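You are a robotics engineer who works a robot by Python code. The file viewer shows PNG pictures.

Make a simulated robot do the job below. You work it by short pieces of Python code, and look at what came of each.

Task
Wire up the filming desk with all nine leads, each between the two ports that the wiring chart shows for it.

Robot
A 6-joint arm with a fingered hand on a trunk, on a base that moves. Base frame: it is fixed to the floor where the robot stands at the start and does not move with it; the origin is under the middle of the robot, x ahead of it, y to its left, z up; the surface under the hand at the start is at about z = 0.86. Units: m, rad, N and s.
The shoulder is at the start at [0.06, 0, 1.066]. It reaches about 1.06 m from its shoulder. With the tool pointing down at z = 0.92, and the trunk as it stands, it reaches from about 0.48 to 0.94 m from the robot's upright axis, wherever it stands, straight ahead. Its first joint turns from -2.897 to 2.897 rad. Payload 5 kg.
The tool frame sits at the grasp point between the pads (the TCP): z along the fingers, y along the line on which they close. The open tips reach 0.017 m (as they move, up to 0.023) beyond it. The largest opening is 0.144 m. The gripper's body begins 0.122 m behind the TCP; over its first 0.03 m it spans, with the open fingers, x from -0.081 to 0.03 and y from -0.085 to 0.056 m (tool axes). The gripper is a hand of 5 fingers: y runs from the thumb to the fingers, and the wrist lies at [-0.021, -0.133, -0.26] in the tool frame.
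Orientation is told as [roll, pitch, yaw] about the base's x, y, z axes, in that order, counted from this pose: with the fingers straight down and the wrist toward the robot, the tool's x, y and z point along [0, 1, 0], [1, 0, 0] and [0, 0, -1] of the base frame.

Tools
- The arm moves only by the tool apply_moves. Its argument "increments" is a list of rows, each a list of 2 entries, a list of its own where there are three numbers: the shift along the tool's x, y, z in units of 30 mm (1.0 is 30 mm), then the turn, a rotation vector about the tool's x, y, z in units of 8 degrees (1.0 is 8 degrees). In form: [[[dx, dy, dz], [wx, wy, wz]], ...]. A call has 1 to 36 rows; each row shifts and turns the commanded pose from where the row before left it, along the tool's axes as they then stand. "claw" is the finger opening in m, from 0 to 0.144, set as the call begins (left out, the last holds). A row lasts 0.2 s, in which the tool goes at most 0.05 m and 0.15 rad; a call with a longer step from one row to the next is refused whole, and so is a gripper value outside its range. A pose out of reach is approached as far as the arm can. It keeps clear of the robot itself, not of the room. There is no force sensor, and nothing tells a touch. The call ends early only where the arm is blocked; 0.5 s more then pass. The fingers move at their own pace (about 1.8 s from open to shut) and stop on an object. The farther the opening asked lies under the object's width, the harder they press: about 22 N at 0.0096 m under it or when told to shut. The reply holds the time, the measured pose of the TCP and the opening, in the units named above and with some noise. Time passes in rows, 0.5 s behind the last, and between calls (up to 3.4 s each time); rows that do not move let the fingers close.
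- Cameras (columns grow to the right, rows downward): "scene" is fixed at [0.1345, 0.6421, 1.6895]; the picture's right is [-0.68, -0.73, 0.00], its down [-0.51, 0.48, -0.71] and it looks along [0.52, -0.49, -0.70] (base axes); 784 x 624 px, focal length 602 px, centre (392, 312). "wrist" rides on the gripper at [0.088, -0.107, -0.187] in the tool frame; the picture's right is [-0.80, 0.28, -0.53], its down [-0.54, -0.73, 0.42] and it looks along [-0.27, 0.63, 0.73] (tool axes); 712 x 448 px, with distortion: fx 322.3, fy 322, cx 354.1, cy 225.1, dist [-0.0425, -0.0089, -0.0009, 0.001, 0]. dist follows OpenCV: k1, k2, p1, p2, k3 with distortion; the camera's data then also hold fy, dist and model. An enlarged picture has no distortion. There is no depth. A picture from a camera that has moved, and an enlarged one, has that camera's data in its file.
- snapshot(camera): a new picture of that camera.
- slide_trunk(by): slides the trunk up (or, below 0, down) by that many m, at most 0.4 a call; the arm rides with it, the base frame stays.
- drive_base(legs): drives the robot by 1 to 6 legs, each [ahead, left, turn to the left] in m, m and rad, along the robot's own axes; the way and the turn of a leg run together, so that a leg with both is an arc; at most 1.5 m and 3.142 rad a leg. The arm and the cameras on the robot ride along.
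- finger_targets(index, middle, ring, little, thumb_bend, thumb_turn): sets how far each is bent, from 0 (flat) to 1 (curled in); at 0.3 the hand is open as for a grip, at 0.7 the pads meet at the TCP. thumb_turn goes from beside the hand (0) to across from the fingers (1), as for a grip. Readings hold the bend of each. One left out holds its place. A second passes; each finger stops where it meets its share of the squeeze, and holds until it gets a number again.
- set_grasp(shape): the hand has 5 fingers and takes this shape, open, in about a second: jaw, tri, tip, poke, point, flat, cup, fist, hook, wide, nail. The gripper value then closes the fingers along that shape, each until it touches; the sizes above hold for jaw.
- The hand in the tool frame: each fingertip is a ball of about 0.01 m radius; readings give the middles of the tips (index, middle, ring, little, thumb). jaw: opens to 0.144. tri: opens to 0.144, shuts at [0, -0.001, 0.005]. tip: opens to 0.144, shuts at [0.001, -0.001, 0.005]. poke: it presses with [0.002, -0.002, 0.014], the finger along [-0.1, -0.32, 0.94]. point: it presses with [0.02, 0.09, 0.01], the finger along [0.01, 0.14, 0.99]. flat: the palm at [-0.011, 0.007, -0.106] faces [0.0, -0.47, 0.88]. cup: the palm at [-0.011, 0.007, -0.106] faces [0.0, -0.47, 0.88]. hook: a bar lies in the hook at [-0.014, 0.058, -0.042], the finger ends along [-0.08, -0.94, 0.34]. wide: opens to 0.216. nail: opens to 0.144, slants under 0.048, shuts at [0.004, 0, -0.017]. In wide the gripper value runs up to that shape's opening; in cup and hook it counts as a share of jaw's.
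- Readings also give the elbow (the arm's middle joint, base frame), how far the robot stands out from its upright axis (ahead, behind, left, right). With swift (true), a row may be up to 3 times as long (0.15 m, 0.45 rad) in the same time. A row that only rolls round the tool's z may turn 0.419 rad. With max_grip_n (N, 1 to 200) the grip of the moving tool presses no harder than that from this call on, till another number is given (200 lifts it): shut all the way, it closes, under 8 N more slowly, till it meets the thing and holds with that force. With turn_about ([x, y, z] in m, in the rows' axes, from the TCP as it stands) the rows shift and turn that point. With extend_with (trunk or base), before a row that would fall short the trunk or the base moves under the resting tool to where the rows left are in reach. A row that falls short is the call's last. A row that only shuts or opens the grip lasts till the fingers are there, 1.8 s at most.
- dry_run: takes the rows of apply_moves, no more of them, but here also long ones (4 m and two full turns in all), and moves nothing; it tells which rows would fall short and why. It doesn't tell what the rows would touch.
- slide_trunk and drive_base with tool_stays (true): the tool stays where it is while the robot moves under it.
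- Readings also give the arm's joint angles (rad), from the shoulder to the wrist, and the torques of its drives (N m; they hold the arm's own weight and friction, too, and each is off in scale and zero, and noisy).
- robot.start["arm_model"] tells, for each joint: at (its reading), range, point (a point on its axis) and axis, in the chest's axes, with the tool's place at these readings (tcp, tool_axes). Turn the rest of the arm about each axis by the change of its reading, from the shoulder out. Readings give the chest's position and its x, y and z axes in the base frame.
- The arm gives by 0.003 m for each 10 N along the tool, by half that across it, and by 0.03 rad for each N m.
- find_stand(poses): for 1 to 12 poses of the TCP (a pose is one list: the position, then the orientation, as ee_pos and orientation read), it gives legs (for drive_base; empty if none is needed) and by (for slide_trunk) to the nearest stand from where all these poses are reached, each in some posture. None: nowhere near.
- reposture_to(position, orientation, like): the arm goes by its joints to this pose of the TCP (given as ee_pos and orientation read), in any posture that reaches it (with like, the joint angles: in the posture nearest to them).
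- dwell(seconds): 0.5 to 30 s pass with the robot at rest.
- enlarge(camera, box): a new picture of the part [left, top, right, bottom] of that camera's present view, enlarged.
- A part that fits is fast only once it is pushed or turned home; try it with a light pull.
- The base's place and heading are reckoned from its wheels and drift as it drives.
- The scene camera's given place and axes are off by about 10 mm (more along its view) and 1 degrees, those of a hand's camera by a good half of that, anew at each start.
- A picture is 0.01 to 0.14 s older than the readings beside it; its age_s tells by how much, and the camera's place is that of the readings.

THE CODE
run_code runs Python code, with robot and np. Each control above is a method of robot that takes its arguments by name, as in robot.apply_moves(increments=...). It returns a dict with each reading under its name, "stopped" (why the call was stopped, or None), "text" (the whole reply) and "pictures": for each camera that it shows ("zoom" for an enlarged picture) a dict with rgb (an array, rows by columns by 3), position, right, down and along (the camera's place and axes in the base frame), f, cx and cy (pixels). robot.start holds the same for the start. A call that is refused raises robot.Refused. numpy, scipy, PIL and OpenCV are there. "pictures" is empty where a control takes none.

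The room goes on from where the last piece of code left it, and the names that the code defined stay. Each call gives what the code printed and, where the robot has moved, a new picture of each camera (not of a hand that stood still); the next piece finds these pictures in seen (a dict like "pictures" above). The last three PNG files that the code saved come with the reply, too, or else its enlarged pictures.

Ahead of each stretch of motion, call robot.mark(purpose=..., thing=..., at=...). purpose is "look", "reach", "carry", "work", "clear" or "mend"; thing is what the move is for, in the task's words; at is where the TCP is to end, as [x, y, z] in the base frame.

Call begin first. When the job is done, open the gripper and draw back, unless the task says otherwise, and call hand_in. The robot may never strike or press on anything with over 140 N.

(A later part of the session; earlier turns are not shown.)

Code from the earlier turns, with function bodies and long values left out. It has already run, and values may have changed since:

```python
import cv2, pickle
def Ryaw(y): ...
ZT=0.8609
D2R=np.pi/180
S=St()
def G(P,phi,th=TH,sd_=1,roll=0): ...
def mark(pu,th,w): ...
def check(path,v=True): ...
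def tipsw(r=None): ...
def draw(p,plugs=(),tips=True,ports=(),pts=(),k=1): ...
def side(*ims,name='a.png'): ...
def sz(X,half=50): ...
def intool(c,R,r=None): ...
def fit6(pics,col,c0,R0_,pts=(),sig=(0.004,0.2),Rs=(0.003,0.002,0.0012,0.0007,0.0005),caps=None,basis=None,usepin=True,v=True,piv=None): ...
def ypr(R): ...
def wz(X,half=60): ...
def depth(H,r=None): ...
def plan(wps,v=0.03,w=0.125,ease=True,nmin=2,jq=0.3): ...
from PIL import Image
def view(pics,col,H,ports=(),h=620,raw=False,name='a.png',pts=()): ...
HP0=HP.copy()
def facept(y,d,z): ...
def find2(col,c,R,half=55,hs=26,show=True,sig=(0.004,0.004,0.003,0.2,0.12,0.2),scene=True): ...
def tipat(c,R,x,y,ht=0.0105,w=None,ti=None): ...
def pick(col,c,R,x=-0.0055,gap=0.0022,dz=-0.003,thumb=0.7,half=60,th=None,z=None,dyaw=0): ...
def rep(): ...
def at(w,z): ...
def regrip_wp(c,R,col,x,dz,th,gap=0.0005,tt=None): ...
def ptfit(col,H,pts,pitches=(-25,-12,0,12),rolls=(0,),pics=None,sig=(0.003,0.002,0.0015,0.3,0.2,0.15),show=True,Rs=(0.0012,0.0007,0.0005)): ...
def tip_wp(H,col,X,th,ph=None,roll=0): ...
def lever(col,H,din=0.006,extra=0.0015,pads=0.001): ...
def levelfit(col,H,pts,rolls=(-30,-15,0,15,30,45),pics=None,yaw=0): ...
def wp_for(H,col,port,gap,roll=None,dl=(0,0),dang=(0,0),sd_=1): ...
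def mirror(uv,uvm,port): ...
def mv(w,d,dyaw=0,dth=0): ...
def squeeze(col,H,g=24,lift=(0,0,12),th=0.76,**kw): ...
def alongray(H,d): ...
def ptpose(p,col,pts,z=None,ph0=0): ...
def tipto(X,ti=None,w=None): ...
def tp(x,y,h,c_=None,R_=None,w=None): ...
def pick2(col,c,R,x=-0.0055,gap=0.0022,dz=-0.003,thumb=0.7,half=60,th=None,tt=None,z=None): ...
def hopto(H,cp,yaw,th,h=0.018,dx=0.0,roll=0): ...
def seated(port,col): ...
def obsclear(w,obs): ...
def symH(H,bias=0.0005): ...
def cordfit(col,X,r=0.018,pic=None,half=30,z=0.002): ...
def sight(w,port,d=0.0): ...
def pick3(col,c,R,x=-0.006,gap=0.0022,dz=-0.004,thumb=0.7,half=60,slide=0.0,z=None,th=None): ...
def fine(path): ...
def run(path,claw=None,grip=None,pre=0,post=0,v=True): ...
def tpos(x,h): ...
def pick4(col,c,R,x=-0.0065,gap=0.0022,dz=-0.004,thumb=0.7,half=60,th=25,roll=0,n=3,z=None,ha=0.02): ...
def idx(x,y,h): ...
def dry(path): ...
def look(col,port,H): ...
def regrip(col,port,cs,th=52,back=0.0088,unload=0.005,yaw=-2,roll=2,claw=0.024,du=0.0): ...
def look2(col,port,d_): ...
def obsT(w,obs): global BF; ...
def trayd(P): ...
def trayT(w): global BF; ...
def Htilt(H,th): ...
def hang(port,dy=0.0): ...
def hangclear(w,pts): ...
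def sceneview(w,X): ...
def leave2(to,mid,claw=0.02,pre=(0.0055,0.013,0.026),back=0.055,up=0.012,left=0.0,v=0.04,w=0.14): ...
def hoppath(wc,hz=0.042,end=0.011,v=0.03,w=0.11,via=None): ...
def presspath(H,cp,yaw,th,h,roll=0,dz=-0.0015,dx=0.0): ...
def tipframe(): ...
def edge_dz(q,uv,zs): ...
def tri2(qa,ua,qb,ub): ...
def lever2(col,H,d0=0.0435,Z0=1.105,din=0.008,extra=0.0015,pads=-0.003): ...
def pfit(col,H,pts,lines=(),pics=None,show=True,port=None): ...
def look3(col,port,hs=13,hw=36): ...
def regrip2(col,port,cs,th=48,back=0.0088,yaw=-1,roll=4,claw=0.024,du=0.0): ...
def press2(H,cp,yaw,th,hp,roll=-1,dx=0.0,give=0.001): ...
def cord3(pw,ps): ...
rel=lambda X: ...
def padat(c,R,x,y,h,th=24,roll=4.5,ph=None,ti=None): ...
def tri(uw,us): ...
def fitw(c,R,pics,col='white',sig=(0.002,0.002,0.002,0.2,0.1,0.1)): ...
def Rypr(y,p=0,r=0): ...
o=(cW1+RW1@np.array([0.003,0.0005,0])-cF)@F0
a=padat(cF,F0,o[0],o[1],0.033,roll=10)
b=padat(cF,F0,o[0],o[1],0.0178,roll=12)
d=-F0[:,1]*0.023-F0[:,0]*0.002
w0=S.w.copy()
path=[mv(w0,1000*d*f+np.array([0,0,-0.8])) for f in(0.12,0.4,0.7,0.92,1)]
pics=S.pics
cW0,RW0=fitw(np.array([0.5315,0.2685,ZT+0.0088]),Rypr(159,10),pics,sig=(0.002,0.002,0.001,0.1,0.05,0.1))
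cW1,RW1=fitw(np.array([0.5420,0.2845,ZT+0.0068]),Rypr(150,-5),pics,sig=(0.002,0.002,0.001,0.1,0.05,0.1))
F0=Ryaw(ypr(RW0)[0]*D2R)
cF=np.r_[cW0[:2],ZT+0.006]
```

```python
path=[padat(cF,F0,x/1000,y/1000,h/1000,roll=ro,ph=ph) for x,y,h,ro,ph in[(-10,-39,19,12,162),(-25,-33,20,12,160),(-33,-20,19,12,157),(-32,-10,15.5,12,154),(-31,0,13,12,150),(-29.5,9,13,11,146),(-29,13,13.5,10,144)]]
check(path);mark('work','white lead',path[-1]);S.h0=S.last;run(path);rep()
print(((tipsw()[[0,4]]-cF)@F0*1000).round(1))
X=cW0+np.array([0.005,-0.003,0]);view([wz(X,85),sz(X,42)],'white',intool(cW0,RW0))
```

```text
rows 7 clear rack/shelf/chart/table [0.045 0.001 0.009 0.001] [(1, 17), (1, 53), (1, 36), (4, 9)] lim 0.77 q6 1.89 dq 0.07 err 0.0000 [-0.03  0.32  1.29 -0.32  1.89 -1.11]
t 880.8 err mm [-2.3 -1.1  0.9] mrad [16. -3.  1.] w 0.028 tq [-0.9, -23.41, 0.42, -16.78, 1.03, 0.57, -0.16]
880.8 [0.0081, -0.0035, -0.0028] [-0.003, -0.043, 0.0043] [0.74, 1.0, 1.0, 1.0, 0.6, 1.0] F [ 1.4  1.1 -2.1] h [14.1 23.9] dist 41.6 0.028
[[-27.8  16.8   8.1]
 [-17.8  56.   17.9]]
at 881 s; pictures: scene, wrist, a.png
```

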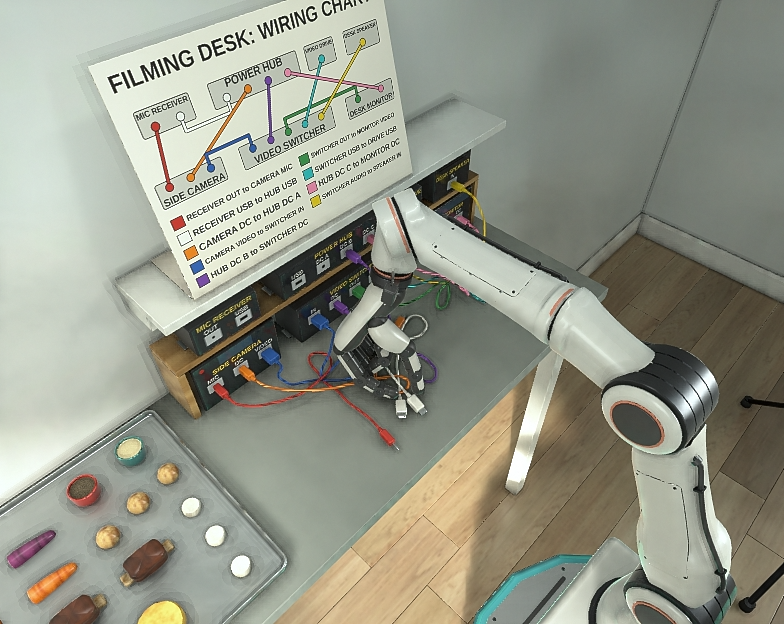

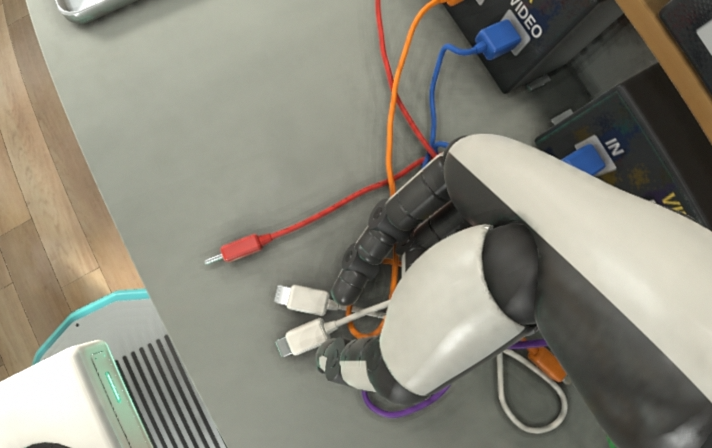

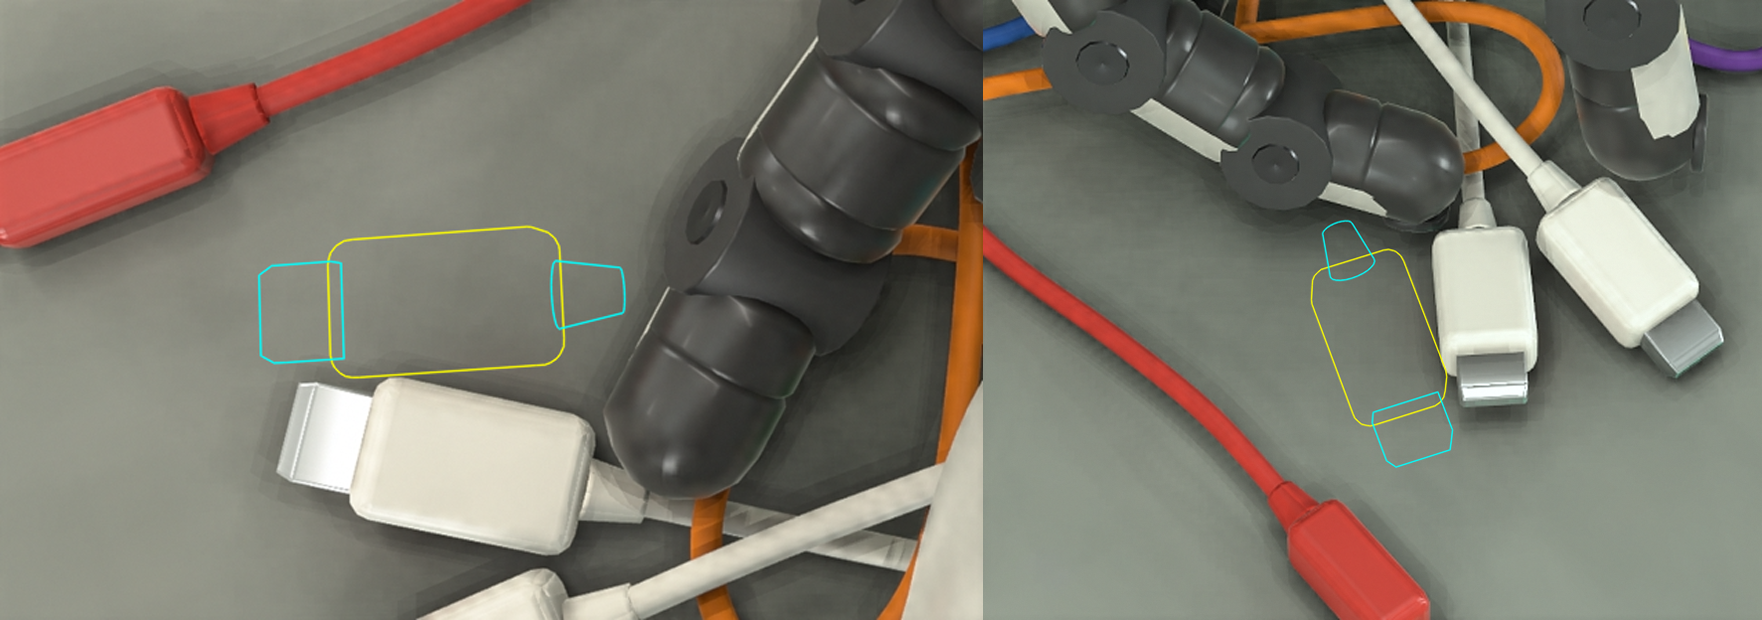

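```python
X=np.array([0.535,0.232,ZT+0.006]);view([wz(X,70),sz(X,36)],'white',intool(cW0,RW0),raw=True)
```

```text
at 881 s; pictures: a.png
```

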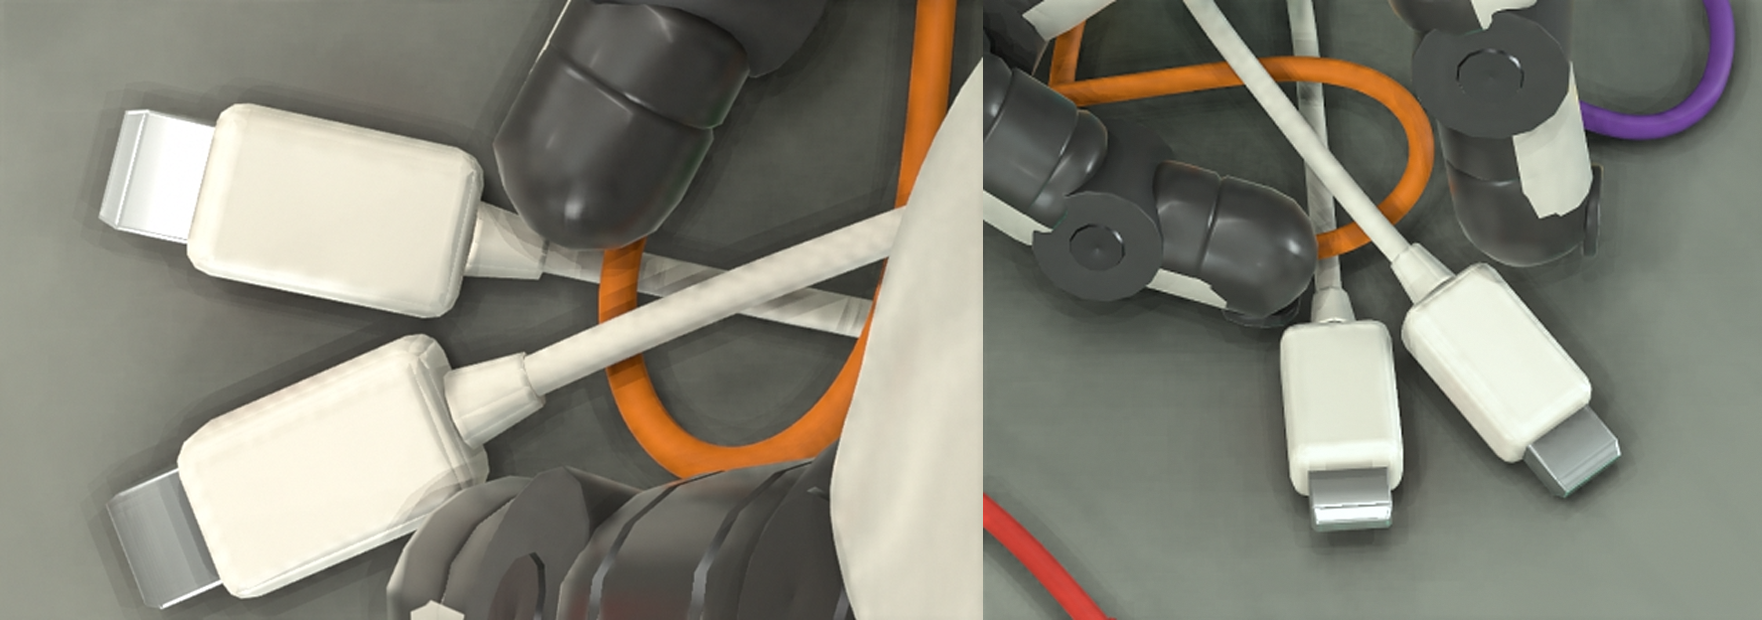

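```python
pics=S.pics
def pl2(tipuv,reluv,col='white',Lt=0.0235,Lr=0.022):
    A,e1=tri(*tipuv);B,e2=tri(*reluv);a=(A-B)/np.linalg.norm(A-B);c=(A-Lt*a+B+Lr*a)/2
    R=Rypr(np.arctan2(a[1],a[0])/D2R,-np.arcsin(a[2])/D2R);print('c',c.round(4),'h %.1f'%(1000*(c[2]-ZT)),ypr(R),'len %.1f'%(1000*np.linalg.norm(A-B)),'e %.1f %.1f'%(e1,e2));return c,R
cW0,RW0=pl2(((128,556),(1594,478)),((533,381),(1402,256)))
cW1,RW1=pl2(((111,166),(1353,520)),((545,253),(1328,290)))
cW0,RW0=fitw(cW0,RW0,pics,sig=(0.001,0.001,0.001,0.2,0.05,0.05));cW1,RW1=fitw(cW1,RW1,pics,sig=(0.001,0.001,0.001,0.2,0.05,0.05))
for c,R in((cW0,RW0),(cW1,RW1)): print(c,'h %.1f'%(1000*(c[2]-ZT)),ypr(R))
side(*[cv2.resize(i,None,fx=620/i.shape[0],fy=620/i.shape[0]) for i in [draw(p,[('white',cW0,RW0),('white',cW1,RW1)],tips=True) for p in pics]])
F0=Ryaw(ypr(RW0)[0]*D2R);cF=np.r_[cW0[:2],ZT+0.006];print('W1 in W0 frame',(1000*(cW1-cF)@F0).round(1),((tipsw()[[0,4]]-cF)@F0*1000).round(1))
print(HP0.round(3)[6:20],len(HP0))
```

```text
c [0.5137 0.2256 0.8685] h 7.3 [176.4  12.5   0. ] len 45.5 e 0.1 0.2
c [0.5249 0.2478 0.8691] h 7.9 [140.6  -5.5   0. ] len 45.2 e 0.2 0.1
fit d [-0.2 -0.2  0.8] [1.8 1.7 0.2] +- [0.1 0.1 0.3] [1.8 1.2 0.5] n [104, 72, 119, 80] rms 0.1
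fit d [ 0.1  0.1 -1.7] [ 1.  -3.2 -0.5] +- [0.2 0.1 0.3] [1.3 0.8 0.3] n [120, 82, 117, 57] rms 0.15
[0.5137 0.2258 0.8694] h 8.2 [176.7  14.2   1.8]
[0.5247 0.2479 0.8674] h 6.2 [140.1  -8.6   1. ]
W1 in W0 frame [ -9.7 -22.7   0.2] [[-35.  -17.2   8.1]
 [-11.9  16.1  17.9]]
[[ 0.002 -0.05  -0.07 ]
 [ 0.005 -0.045 -0.11 ]
 [ 0.    -0.05  -0.16 ]
 [-0.015  0.045 -0.043]
 [-0.014  0.003 -0.045]
 [-0.037  0.043 -0.053]
 [-0.036  0.002 -0.053]
 [-0.058  0.03  -0.065]
 [-0.055 -0.003 -0.063]
 [-0.064  0.03  -0.095]
 [-0.03   0.042 -0.09 ]
 [-0.06  -0.03  -0.15 ]
 [ 0.091 -0.118 -0.206]
 [-0.021 -0.085 -0.197]] 20
at 881 s; pictures: a.png
```

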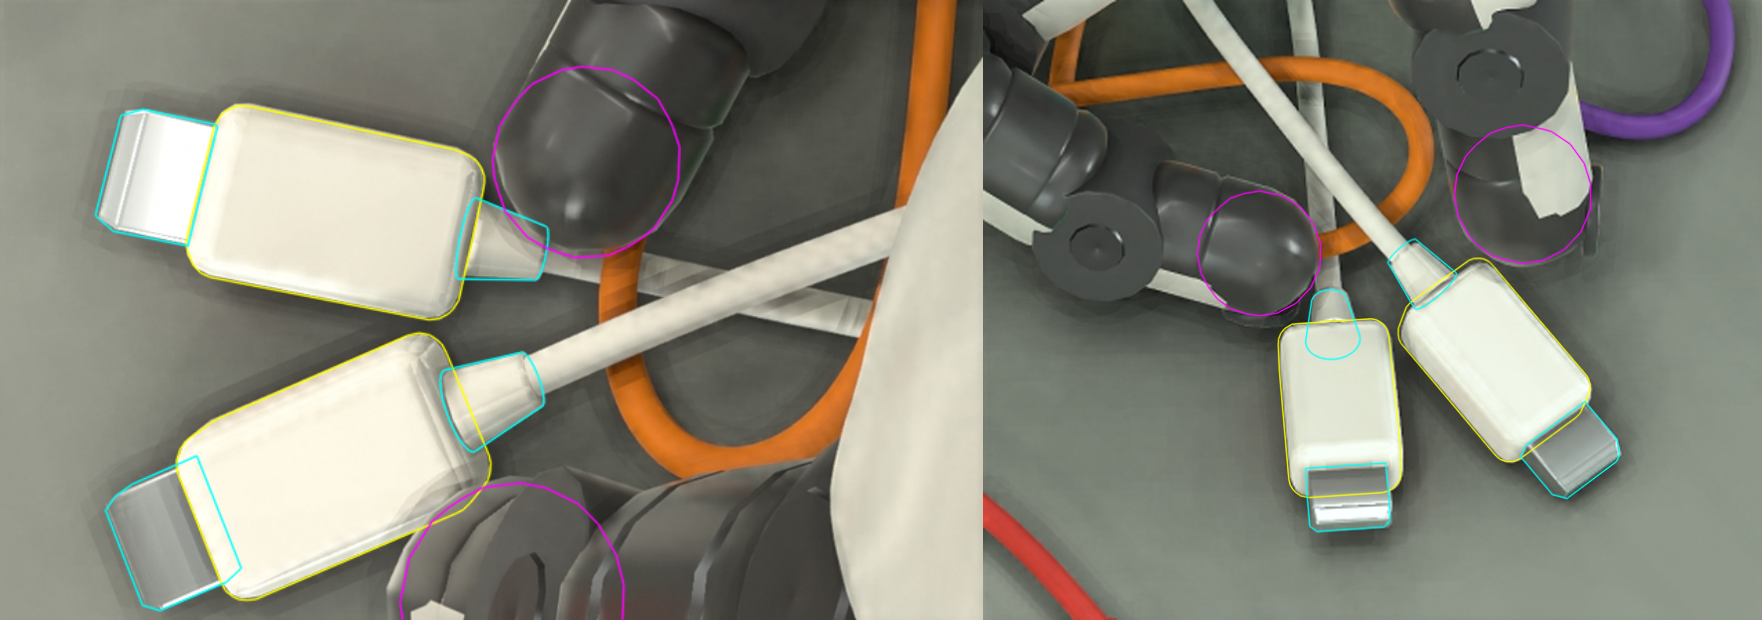

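```python
def safe(path,m=0.003):
    b,lim,q6,dq,err=check(path)
    if b[:3].min()<m or b[3]<-0.002 or lim<0 or err>0.002: raise RuntimeError('unsafe')
    return path
tipframe();print(S.w)
def tipw(c,R,x,y,h,th,roll=2,dyaw=0):
    ph=ypr(R)[0]+dyaw;ph+=360*round((S.w[3]-ph)/360);X=c+Ryaw(ypr(R)[0]*D2R)@np.array([x,y,0]);return G(np.r_[X[:2],ZT+h],ph,th,1,roll)
for th in(24,28,32,36):
    print(th,end=' ');check([tipw(cW0,RW0,-0.008,0,0.0105,th)])
wa=tipw(cW0,RW0,0.017,0.002,0.032,30)
path=plan([mv(S.w,[0,0,14]),wa],v=0.025);safe(path);dry(path)
```

```text
[  0.5526   0.2374   0.8652 133.0502  18.5576   1.      31.6867]
24 rows 1 clear rack/shelf/chart/table [0.064 0.018 0.031 0.019] [(0, 52), (0, 67), (0, 67), (0, 2)] lim 0.57 q6 2.29 dq 1.10 err 0.0000 [ 0.12  0.38  1.31 -0.16  2.29 -2.22]
28 rows 1 clear rack/shelf/chart/table [0.046 0.005 0.021 0.019] [(0, 52), (0, 67), (0, 50), (0, 2)] lim 0.48 q6 2.38 dq 1.11 err 0.0000 [ 0.12  0.43  1.26 -0.21  2.38 -2.23]
32 rows 1 clear rack/shelf/chart/table [ 0.03  -0.004  0.013  0.018] [(0, 52), (0, 50), (0, 50), (0, 2)] lim 0.39 q6 2.48 dq 1.14 err 0.0000 [ 0.12  0.48  1.21 -0.27  2.48 -2.26]
36 rows 1 clear rack/shelf/chart/table [ 0.016 -0.008  0.014  0.017] [(0, 67), (0, 49), (0, 49), (0, 2)] lim 0.28 q6 2.58 dq 1.17 err 0.0000 [ 0.12  0.52  1.17 -0.34  2.58 -2.29]
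rows 10 clear rack/shelf/chart/table [0.067 0.02  0.031 0.008] [(9, 52), (9, 67), (9, 67), (0, 2)] lim 0.40 q6 1.93 dq 0.16 err 0.0000 [ 0.12  0.37  1.3  -0.27  2.46 -2.26]
dry: every row is in reach
at 881 s; pictures: scene, wrist
```

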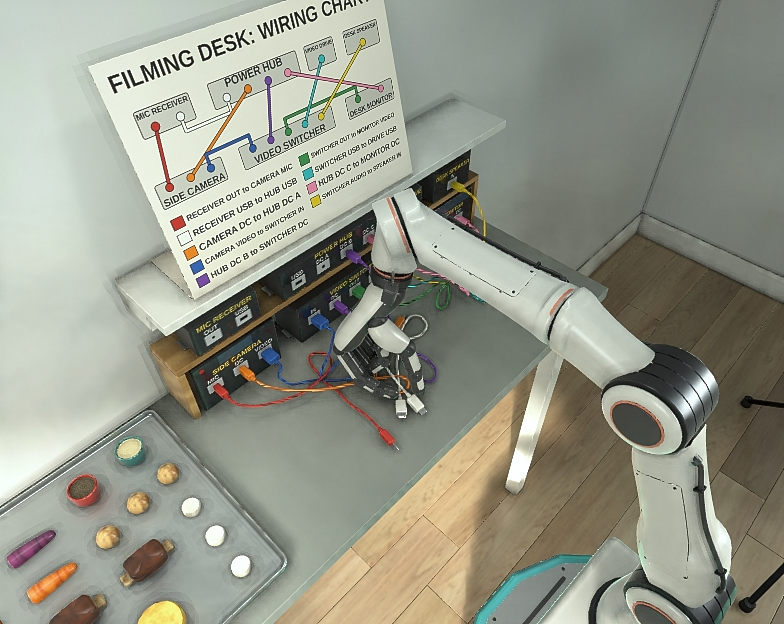

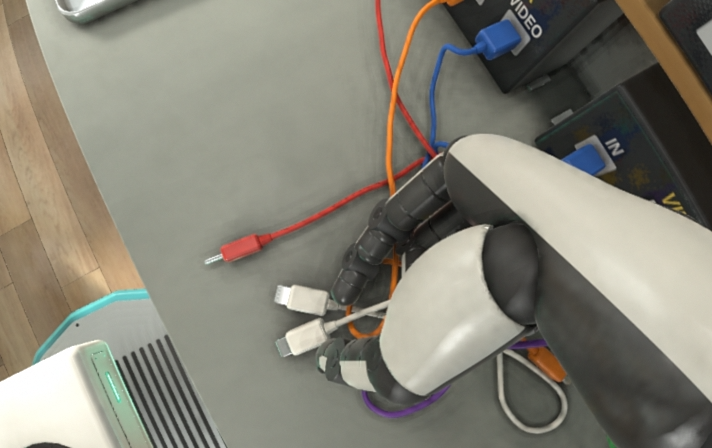

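```python
wa=tipw(cW0,RW0,0.017,0.002,0.028,26)
path=plan([mv(S.w,[-2,0,18]),wa],v=0.025);safe(path)
mark('reach','white lead',wa);run(path[:3],v=False);r=run(path[3:],claw=0.029,grip=10);rep()
X=cW0+np.array([0.008,0.008,0]);pics=[wz(X,70),sz(X,36)];S.pics=pics
cW0,RW0=fit6(pics,'white',cW0,RW0,sig=(0.002,0.002,0.001,0.1,0.1,0.1),Rs=(0.002,0.0012,0.0008,0.0005));cW1,RW1=fitw(cW1,RW1,pics,sig=(0.001,0.001,0.001,0.1,0.05,0.05))
for c,R in((cW0,RW0),(cW1,RW1)): print(c,'h %.1f'%(1000*(c[2]-ZT)),ypr(R))
view(pics,'white',intool(cW0,RW0))
```

```text
rows 10 clear rack/shelf/chart/table [0.072 0.035 0.044 0.009] [(0, 15), (9, 52), (9, 67), (0, 2)] lim 0.51 q6 1.93 dq 0.16 err 0.0000 [ 0.13  0.32  1.35 -0.2   2.36 -2.24]
t 883.7 err mm [-3.3 -1.4  0.4] mrad [17. -9.  8.] w 0.0296 tq [-0.64, -22.62, 0.64, -15.5, 2.32, 2.23, -0.14]
883.7 [0.0001, 0.0232, 0.0048] [-0.0003, -0.0264, 0.0044] [0.62, 0.93, 0.95, 0.96, 0.62, 1.0] F [-2.2  6.  -0.5] h [28.3 27.4] dist 49.6 0.0296
fit d [-1.2 -3.2 -0.1] [ 0.8 -3.   2.8] +- [0.1 0.1 0.2] [4.9 1.  0.5] n [38, 53, 58, 69] rms 0.12
fit d [ 0.1 -0.6  0.2] [ 1.8  0.7 -1.3] +- [0.5 0.3 0.6] [3.7 2.1 1.1] n [34, 4, 10, 57] rms 0.17
[0.5151 0.229  0.8695] h 8.2 [179.4  11.1   3.2]
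[0.525  0.2485 0.8676] h 6.3 [138.8  -7.9   3.1]
at 884 s; pictures: scene, wrist, a.png
```

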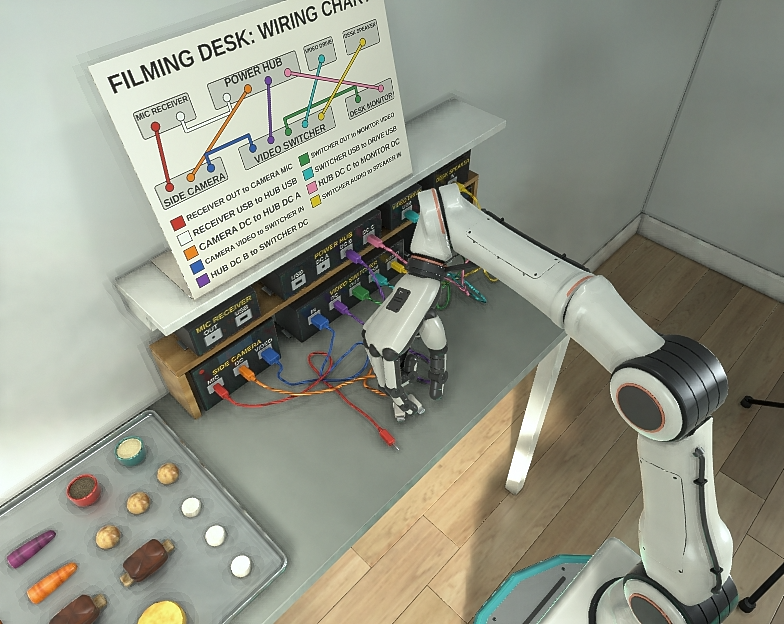

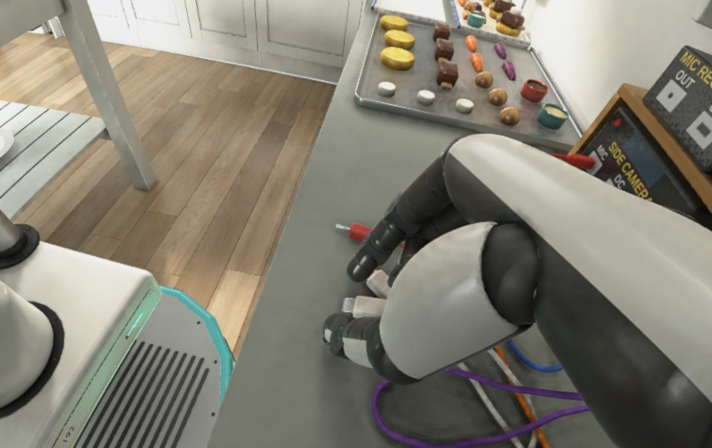

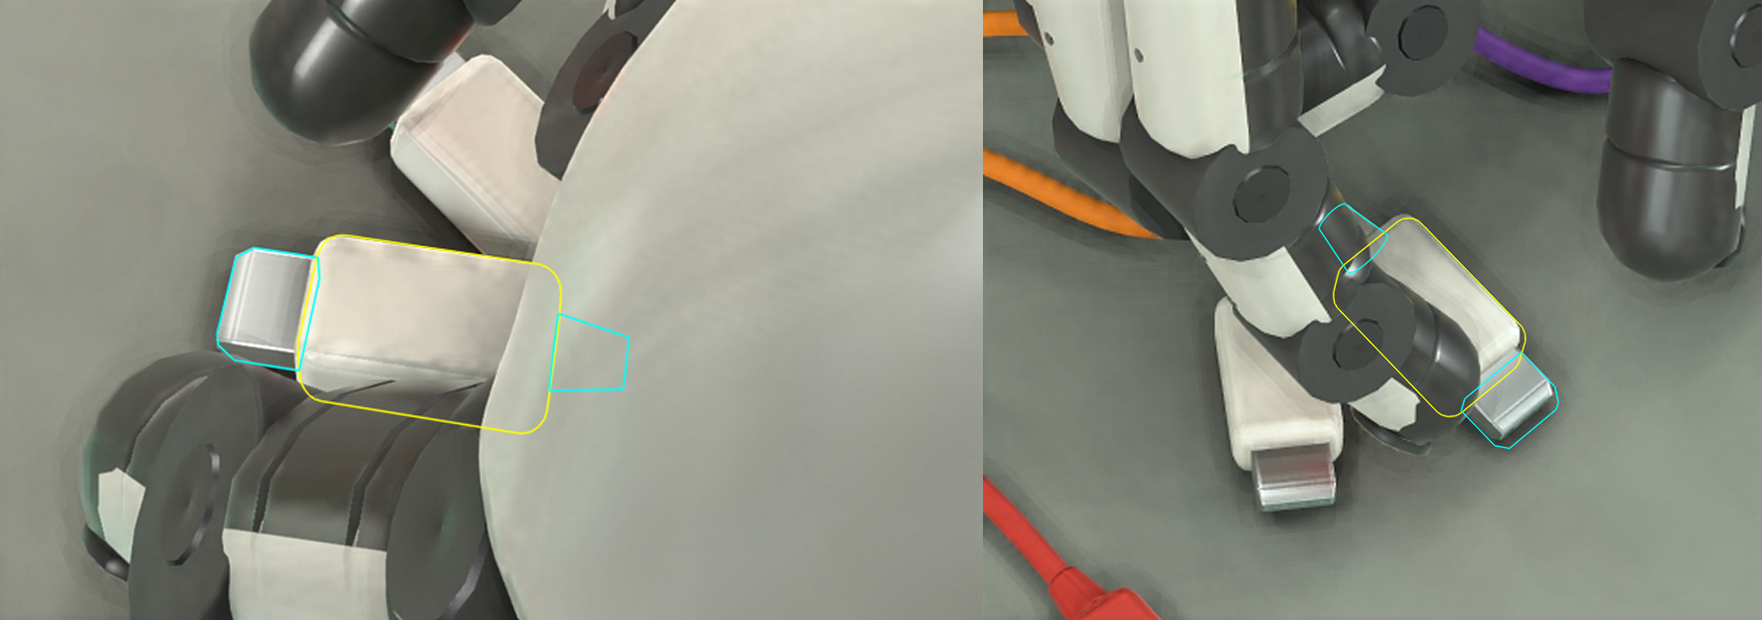

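```python
F0=Ryaw(ypr(RW0)[0]*D2R);cF=np.r_[cW0[:2],ZT];print('W1',(1000*(cW1-cF)@F0).round(1),'pads',((tipsw()[[0,4]]-cF)@F0*1000).round(1))
e=tipsw()[[0,4]].mean(0)-S.w[:3];print(e)
def tw(x,y,h,th=26,roll=2):
    w=tipw(cW0,RW0,x/1000,y/1000,h/1000,th,roll);w[:3]-=e*np.array([0.6,1,1]);return w
path=[tw(19,4,21),tw(19,4.5,13),tw(16,4,9.5),tw(8,2.5,9),tw(0,1,9),tw(-6,0.3,9),tw(-8.5,0,9)];safe(path)
mark('reach','white lead',path[-1]);S.h0=S.last;run(path);rep();print('pads',((tipsw()[[0,4]]-cF)@F0*1000).round(1))
X=cW0+np.array([0.008,0.008,0]);pics=[wz(X,70),sz(X,36)]
view(pics,'white',intool(cW0,RW0))
```

```text
W1 [ -9.7 -19.6   6.3] pads [[ 18.  -18.4  28.3]
 [ 22.3  31.   27.4]]
[-0.0018 -0.0019 -0.0002]
rows 7 clear rack/shelf/chart/table [0.045 0.002 0.017 0.018] [(6, 52), (6, 67), (6, 51), (3, 2)] lim 0.48 q6 2.34 dq 0.04 err 0.0000 [ 0.1   0.43  1.25 -0.22  2.38 -2.27]
Traceback (most recent call last):
  File "code558", line 5, in <module>
    path=[tw(19,4,21),tw(19,4.5,13),tw(16,4,9.5),tw(8,2.5,9),tw(0,1,9),tw(-6,0.3,9),tw(-8.5,0,9)];safe(path)
                                                                                                  ~~~~^^^^^^
  File "code556", line 3, in safe
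    if b[:3].min()<m or b[3]<-0.002 or lim<0 or err>0.002: raise RuntimeError('unsafe')
                                                           ^^^^^^^^^^^^^^^^^^^^^^^^^^^^
RuntimeError: unsafe
at 884 s; pictures: none, as the robot has not moved
```

```python
def tw(x,y,h,th=26,roll=2,dyaw=2):
    w=tipw(cW0,RW0,x/1000,y/1000,h/1000,th,roll,dyaw);w[:3]-=e*np.array([0.6,1,1]);return w
path=[tw(19,4,21,25.5,dyaw=0),tw(19,4.5,13,25,dyaw=1),tw(16,4,9.5,24.5),tw(8,2.5,9,24),tw(0,1,9,23.5),tw(-6,0.3,9,23),tw(-8.5,0,9,23)];safe(path)
mark('reach','white lead',path[-1]);S.h0=S.last;run(path);rep();print('pads',((tipsw()[[0,4]]-cF)@F0*1000).round(1))
X=cW0+np.array([0.008,0.008,0]);pics=[wz(X,70),sz(X,36)]
view(pics,'white',intool(cW0,RW0))
```

```text
rows 7 clear rack/shelf/chart/table [0.053 0.007 0.021 0.018] [(6, 52), (6, 67), (6, 51), (3, 2)] lim 0.49 q6 2.34 dq 0.03 err 0.0000 [ 0.09  0.4   1.27 -0.21  2.34 -2.3 ]
t 885.5 err mm [-1.2 -0.4  1.8] mrad [ 8. -2. 10.] w 0.0278 tq [0.16, -22.9, 0.81, -15.4, 2.26, 1.64, -0.51]
885.5 [0.0011, 0.0166, 0.0048] [0.0019, -0.0187, 0.0022] [0.68, 0.96, 0.98, 0.99, 0.62, 1.0] F [ 2.8 -0.6 -0.7] h [11.1 13.3] dist 35.4 0.0278
pads [[ -8.9 -19.4  11.1]
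 [ -8.8  16.   13.3]]
at 886 s; pictures: scene, wrist, a.png
```

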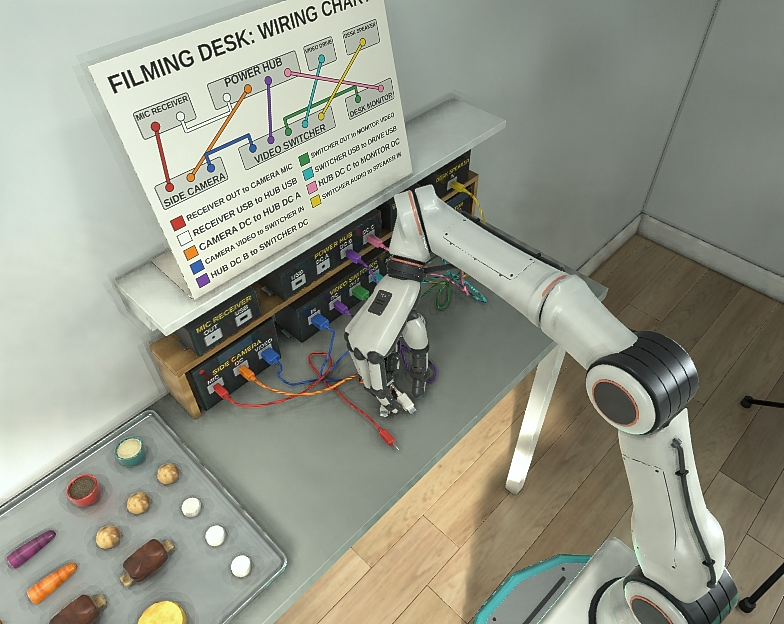

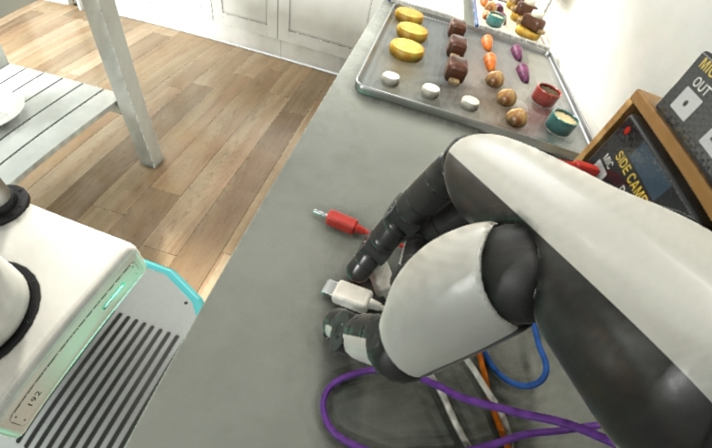

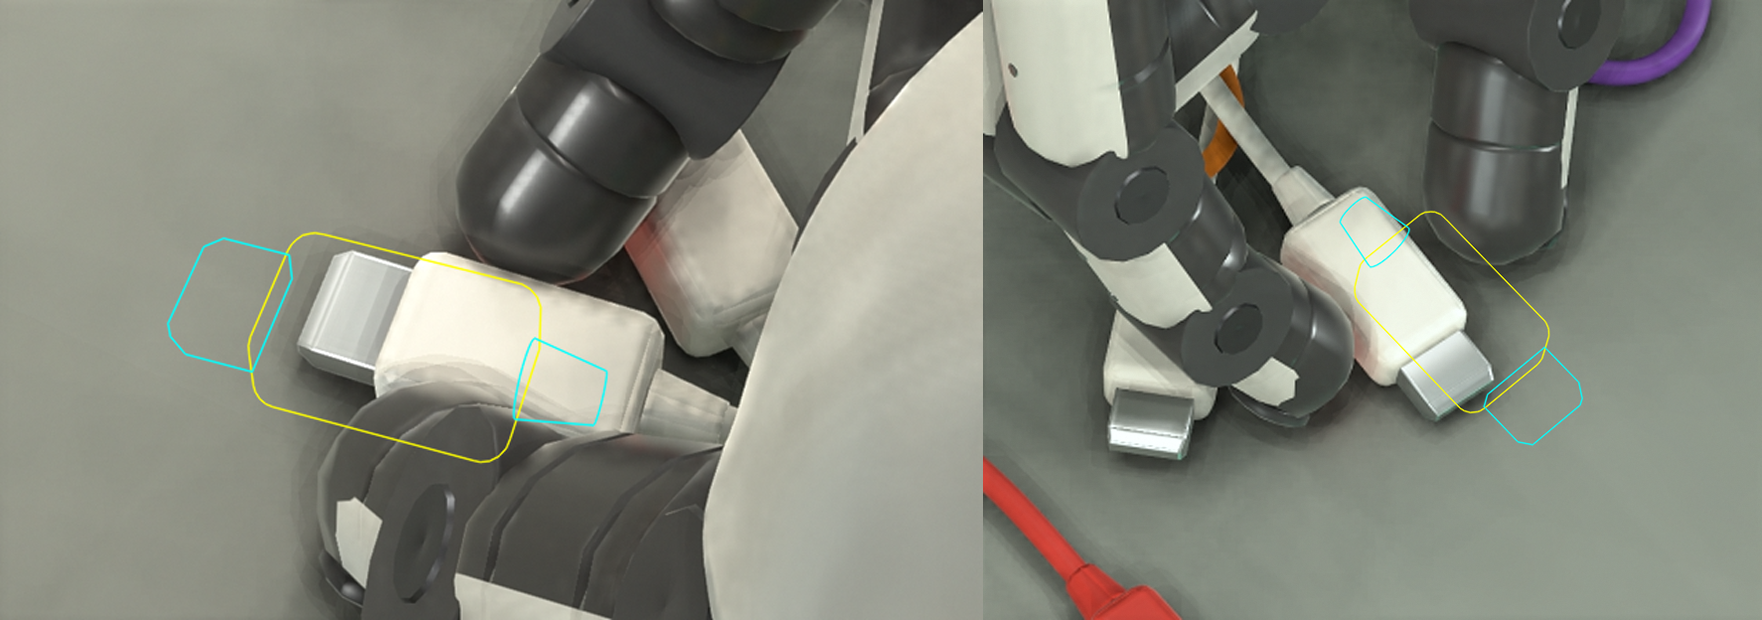

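```python
cW0,RW0=fit6(pics,'white',cW0+np.array([0.014,0.003,0]),Rypr(172,10),sig=(0.003,0.003,0.001,0.1,0.1,0.1),Rs=(0.003,0.002,0.0012,0.0008,0.0005))
print(cW0,'h %.1f'%(1000*(cW0[2]-ZT)),ypr(RW0));depth(intool(cW0,RW0))
side(*[cv2.resize(i,None,fx=620/i.shape[0],fy=620/i.shape[0]) for i in [draw(p,[('white',cW0,RW0)],tips=True) for p in pics]])
print(S.last['fingertips'],S.last['bend'],S.last['gripper_width']);print(S.last['text'][:1500])
```

```text
fit d [ 1.3 -0.9 -2.4] [ 0.7 -0.2  2. ] +- [0.1 0.1 0.2] [4.3 0.8 0.4] n [40, 77, 67, 77] rms 0.15
[0.5283 0.233  0.8669] h 5.7 [174.    9.8   1. ]
tips in plug frame (mm) [[4.7, -14.6, 6.6], [1.2, 20.6, 7.6]]
[[0.0011, 0.0166, 0.0048], [-0.0121, -0.0068, -0.0739], [-0.0349, -0.0103, -0.0847], [-0.0513, -0.0111, -0.0944], [0.0019, -0.0187, 0.0022]] [0.68, 0.96, 0.98, 0.99, 0.62, 1.0] 0.0278
t: 885.5
ee_pos: [0.5267, 0.2315, 0.8761]
orientation: [0.4, -0.016, 1.548]
gripper_width: 0.0278
shape: tip
bend: [0.68, 0.96, 0.98, 0.99, 0.62, 1.0]
fingertips: [[0.0011, 0.0166, 0.0048], [-0.0121, -0.0068, -0.0739], [-0.0349, -0.0103, -0.0847], [-0.0513, -0.0111, -0.0944], [0.0019, -0.0187, 0.0022]]
joint angles: [0.094, 0.398, 0.0, 1.269, -0.22, 2.36, -2.327]
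joint torques: [0.16, -22.9, 0.81, -15.4, 2.26, 1.64, -0.51]
elbow: [0.2367, 0.1278, 1.1077]
joints allow a turn about the tool's z of: [3.142, -0.349]
trunk travel left (down, up): [-0.205, 0.385]
robot x, y, heading: [0.0019, 0.1487, -0.003]
stands out: [0.713, 0.319, 0.319, 0.319]
chest position: [0.0003, 0.1482, 0.7966]
chest axes: [[1.0, -0.0022, -0.001], [0.0022, 1.0, -0.0004], [0.001, 0.0003, 1.0]]
at 886 s; pictures: a.png
```

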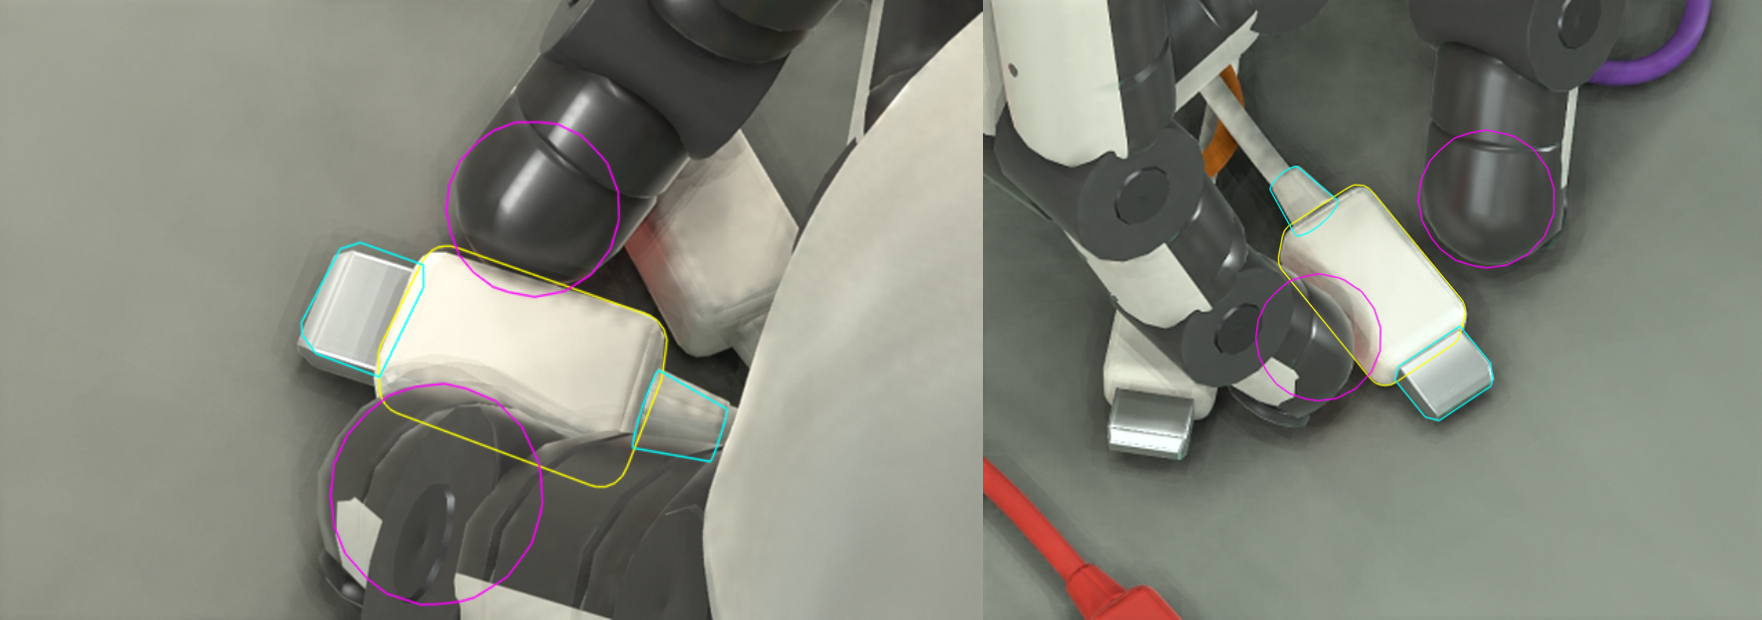

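```python
e=np.array([-0.0005,-0.0003,0.0018])
path=[S.w,tw(0,0,10.5,23,1,2),tw(-5,-1,10,22.5,0.5,2),tw(-8.5,-1,9,22,0,2),tw(-9.5,0,8.5,22,0,2)];print(S.w,path[-1]);safe(path,0.002)
S.h0=S.last;run(path,claw=0.037,grip=10);rep()
X=cW0+np.array([0.004,0.004,0]);pics=[wz(X,70),sz(X,36)];S.pics=pics
cW0,RW0=fit6(pics,'white',cW0,RW0,sig=(0.004,0.003,0.001,0.1,0.1,0.1),Rs=(0.004,0.003,0.002,0.0012,0.0008,0.0005))
print(cW0,'h %.1f'%(1000*(cW0[2]-ZT)),ypr(RW0));depth(intool(cW0,RW0))
side(*[cv2.resize(i,None,fx=620/i.shape[0],fy=620/i.shape[0]) for i in [draw(p,[('white',cW0,RW0)],tips=True) for p in pics]])
```

```text
[  0.5246   0.2308   0.8704 181.4     23.       1.       2.    ] [  0.5381   0.2323   0.8679 176.      22.       1.       0.    ]
rows 5 clear rack/shelf/chart/table [0.053 0.007 0.021 0.017] [(0, 52), (0, 67), (0, 51), (4, 2)] lim 0.52 q6 2.23 dq 0.11 err 0.0000 [ 0.12  0.4   1.29 -0.09  2.24 -2.21]
t 888.1 err mm [-3.1  0.2  6.7] mrad [ 4.  1. -0.] w 0.0393 tq [-0.36, -17.97, 0.69, -13.43, 1.29, -0.61, -1.27]
888.1 [0.0006, 0.0279, 0.006] [0.0039, -0.0331, 0.0042] [0.59, 0.93, 0.95, 0.96, 0.59, 1.0] F [  4.7   1.3 -10.4] h [13.4 13.4] dist 61.1 0.0393
fit d [ 0.9 -8.1  2.5] [ 5.   8.3 -2.5] +- [0.1 0.1 0.2] [2.3 0.8 0.5] n [61, 53, 117, 78] rms 0.2
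[0.5278 0.2412 0.869 ] h 7.8 [172.   18.2   5.5]
tips in plug frame (mm) [[-9.6, -21.3, 4.8], [-8.1, 39.6, -0.6]]
at 888 s; pictures: scene, wrist, a.png
```

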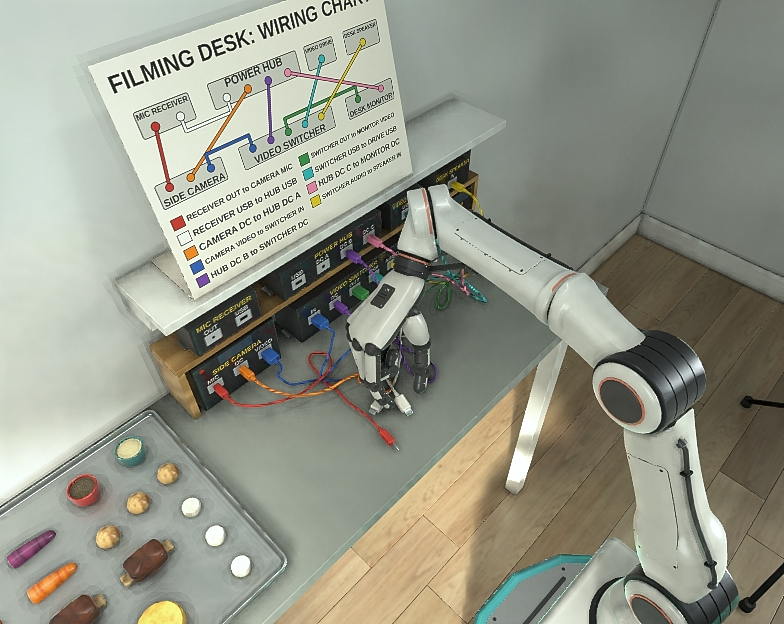

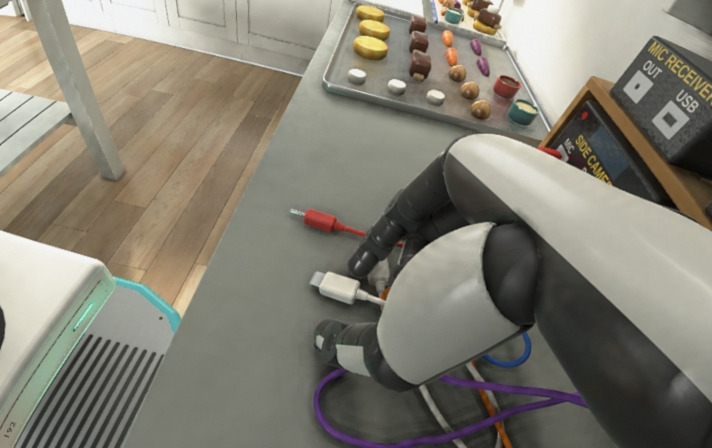

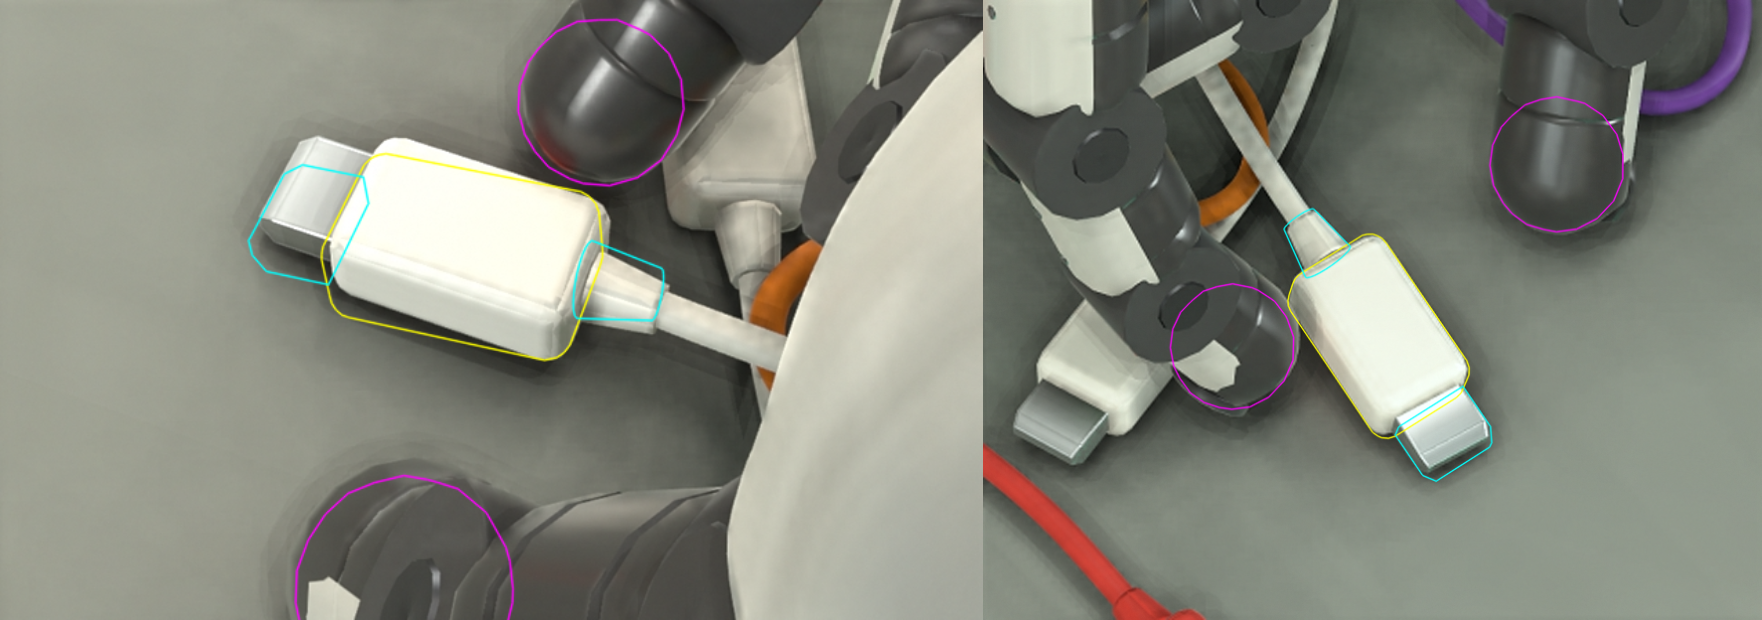

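```python
view(pics,'white',intool(cW0,RW0),raw=True)
cW0,RW0=pl2(((286,187),(1462,454)),((661,309),(1299,222)))
cW0,RW0=fitw(cW0,RW0,pics,sig=(0.001,0.001,0.001,0.2,0.05,0.05));print(cW0,'h %.1f'%(1000*(cW0[2]-ZT)),ypr(RW0));depth(intool(cW0,RW0))
side(*[cv2.resize(i,None,fx=620/i.shape[0],fy=620/i.shape[0]) for i in [draw(p,[('white',cW0,RW0)],tips=True) for p in pics]])
T_=tipsw();Image.fromarray(sz(T_[0]+np.array([0.02,0.01,0]),40)['rgb']).save('b.png')
```

```text
c [0.5285 0.2415 0.8698] h 8.6 [169.7  11.1   0. ] len 44.8 e 0.9 0.2
fit d [ 0.1 -0.   0.7] [ 8.3 -0.3 -0.7] +- [0.1 0.1 0.1] [1.9 0.7 0.4] n [126, 72, 107, 75] rms 0.11
[0.5283 0.2416 0.8705] h 9.2 [168.9  10.8   8.1]
tips in plug frame (mm) [[-7.4, -20.9, 5.8], [-9.1, 39.5, -3.1]]
at 888 s; pictures: a.png, b.png
```

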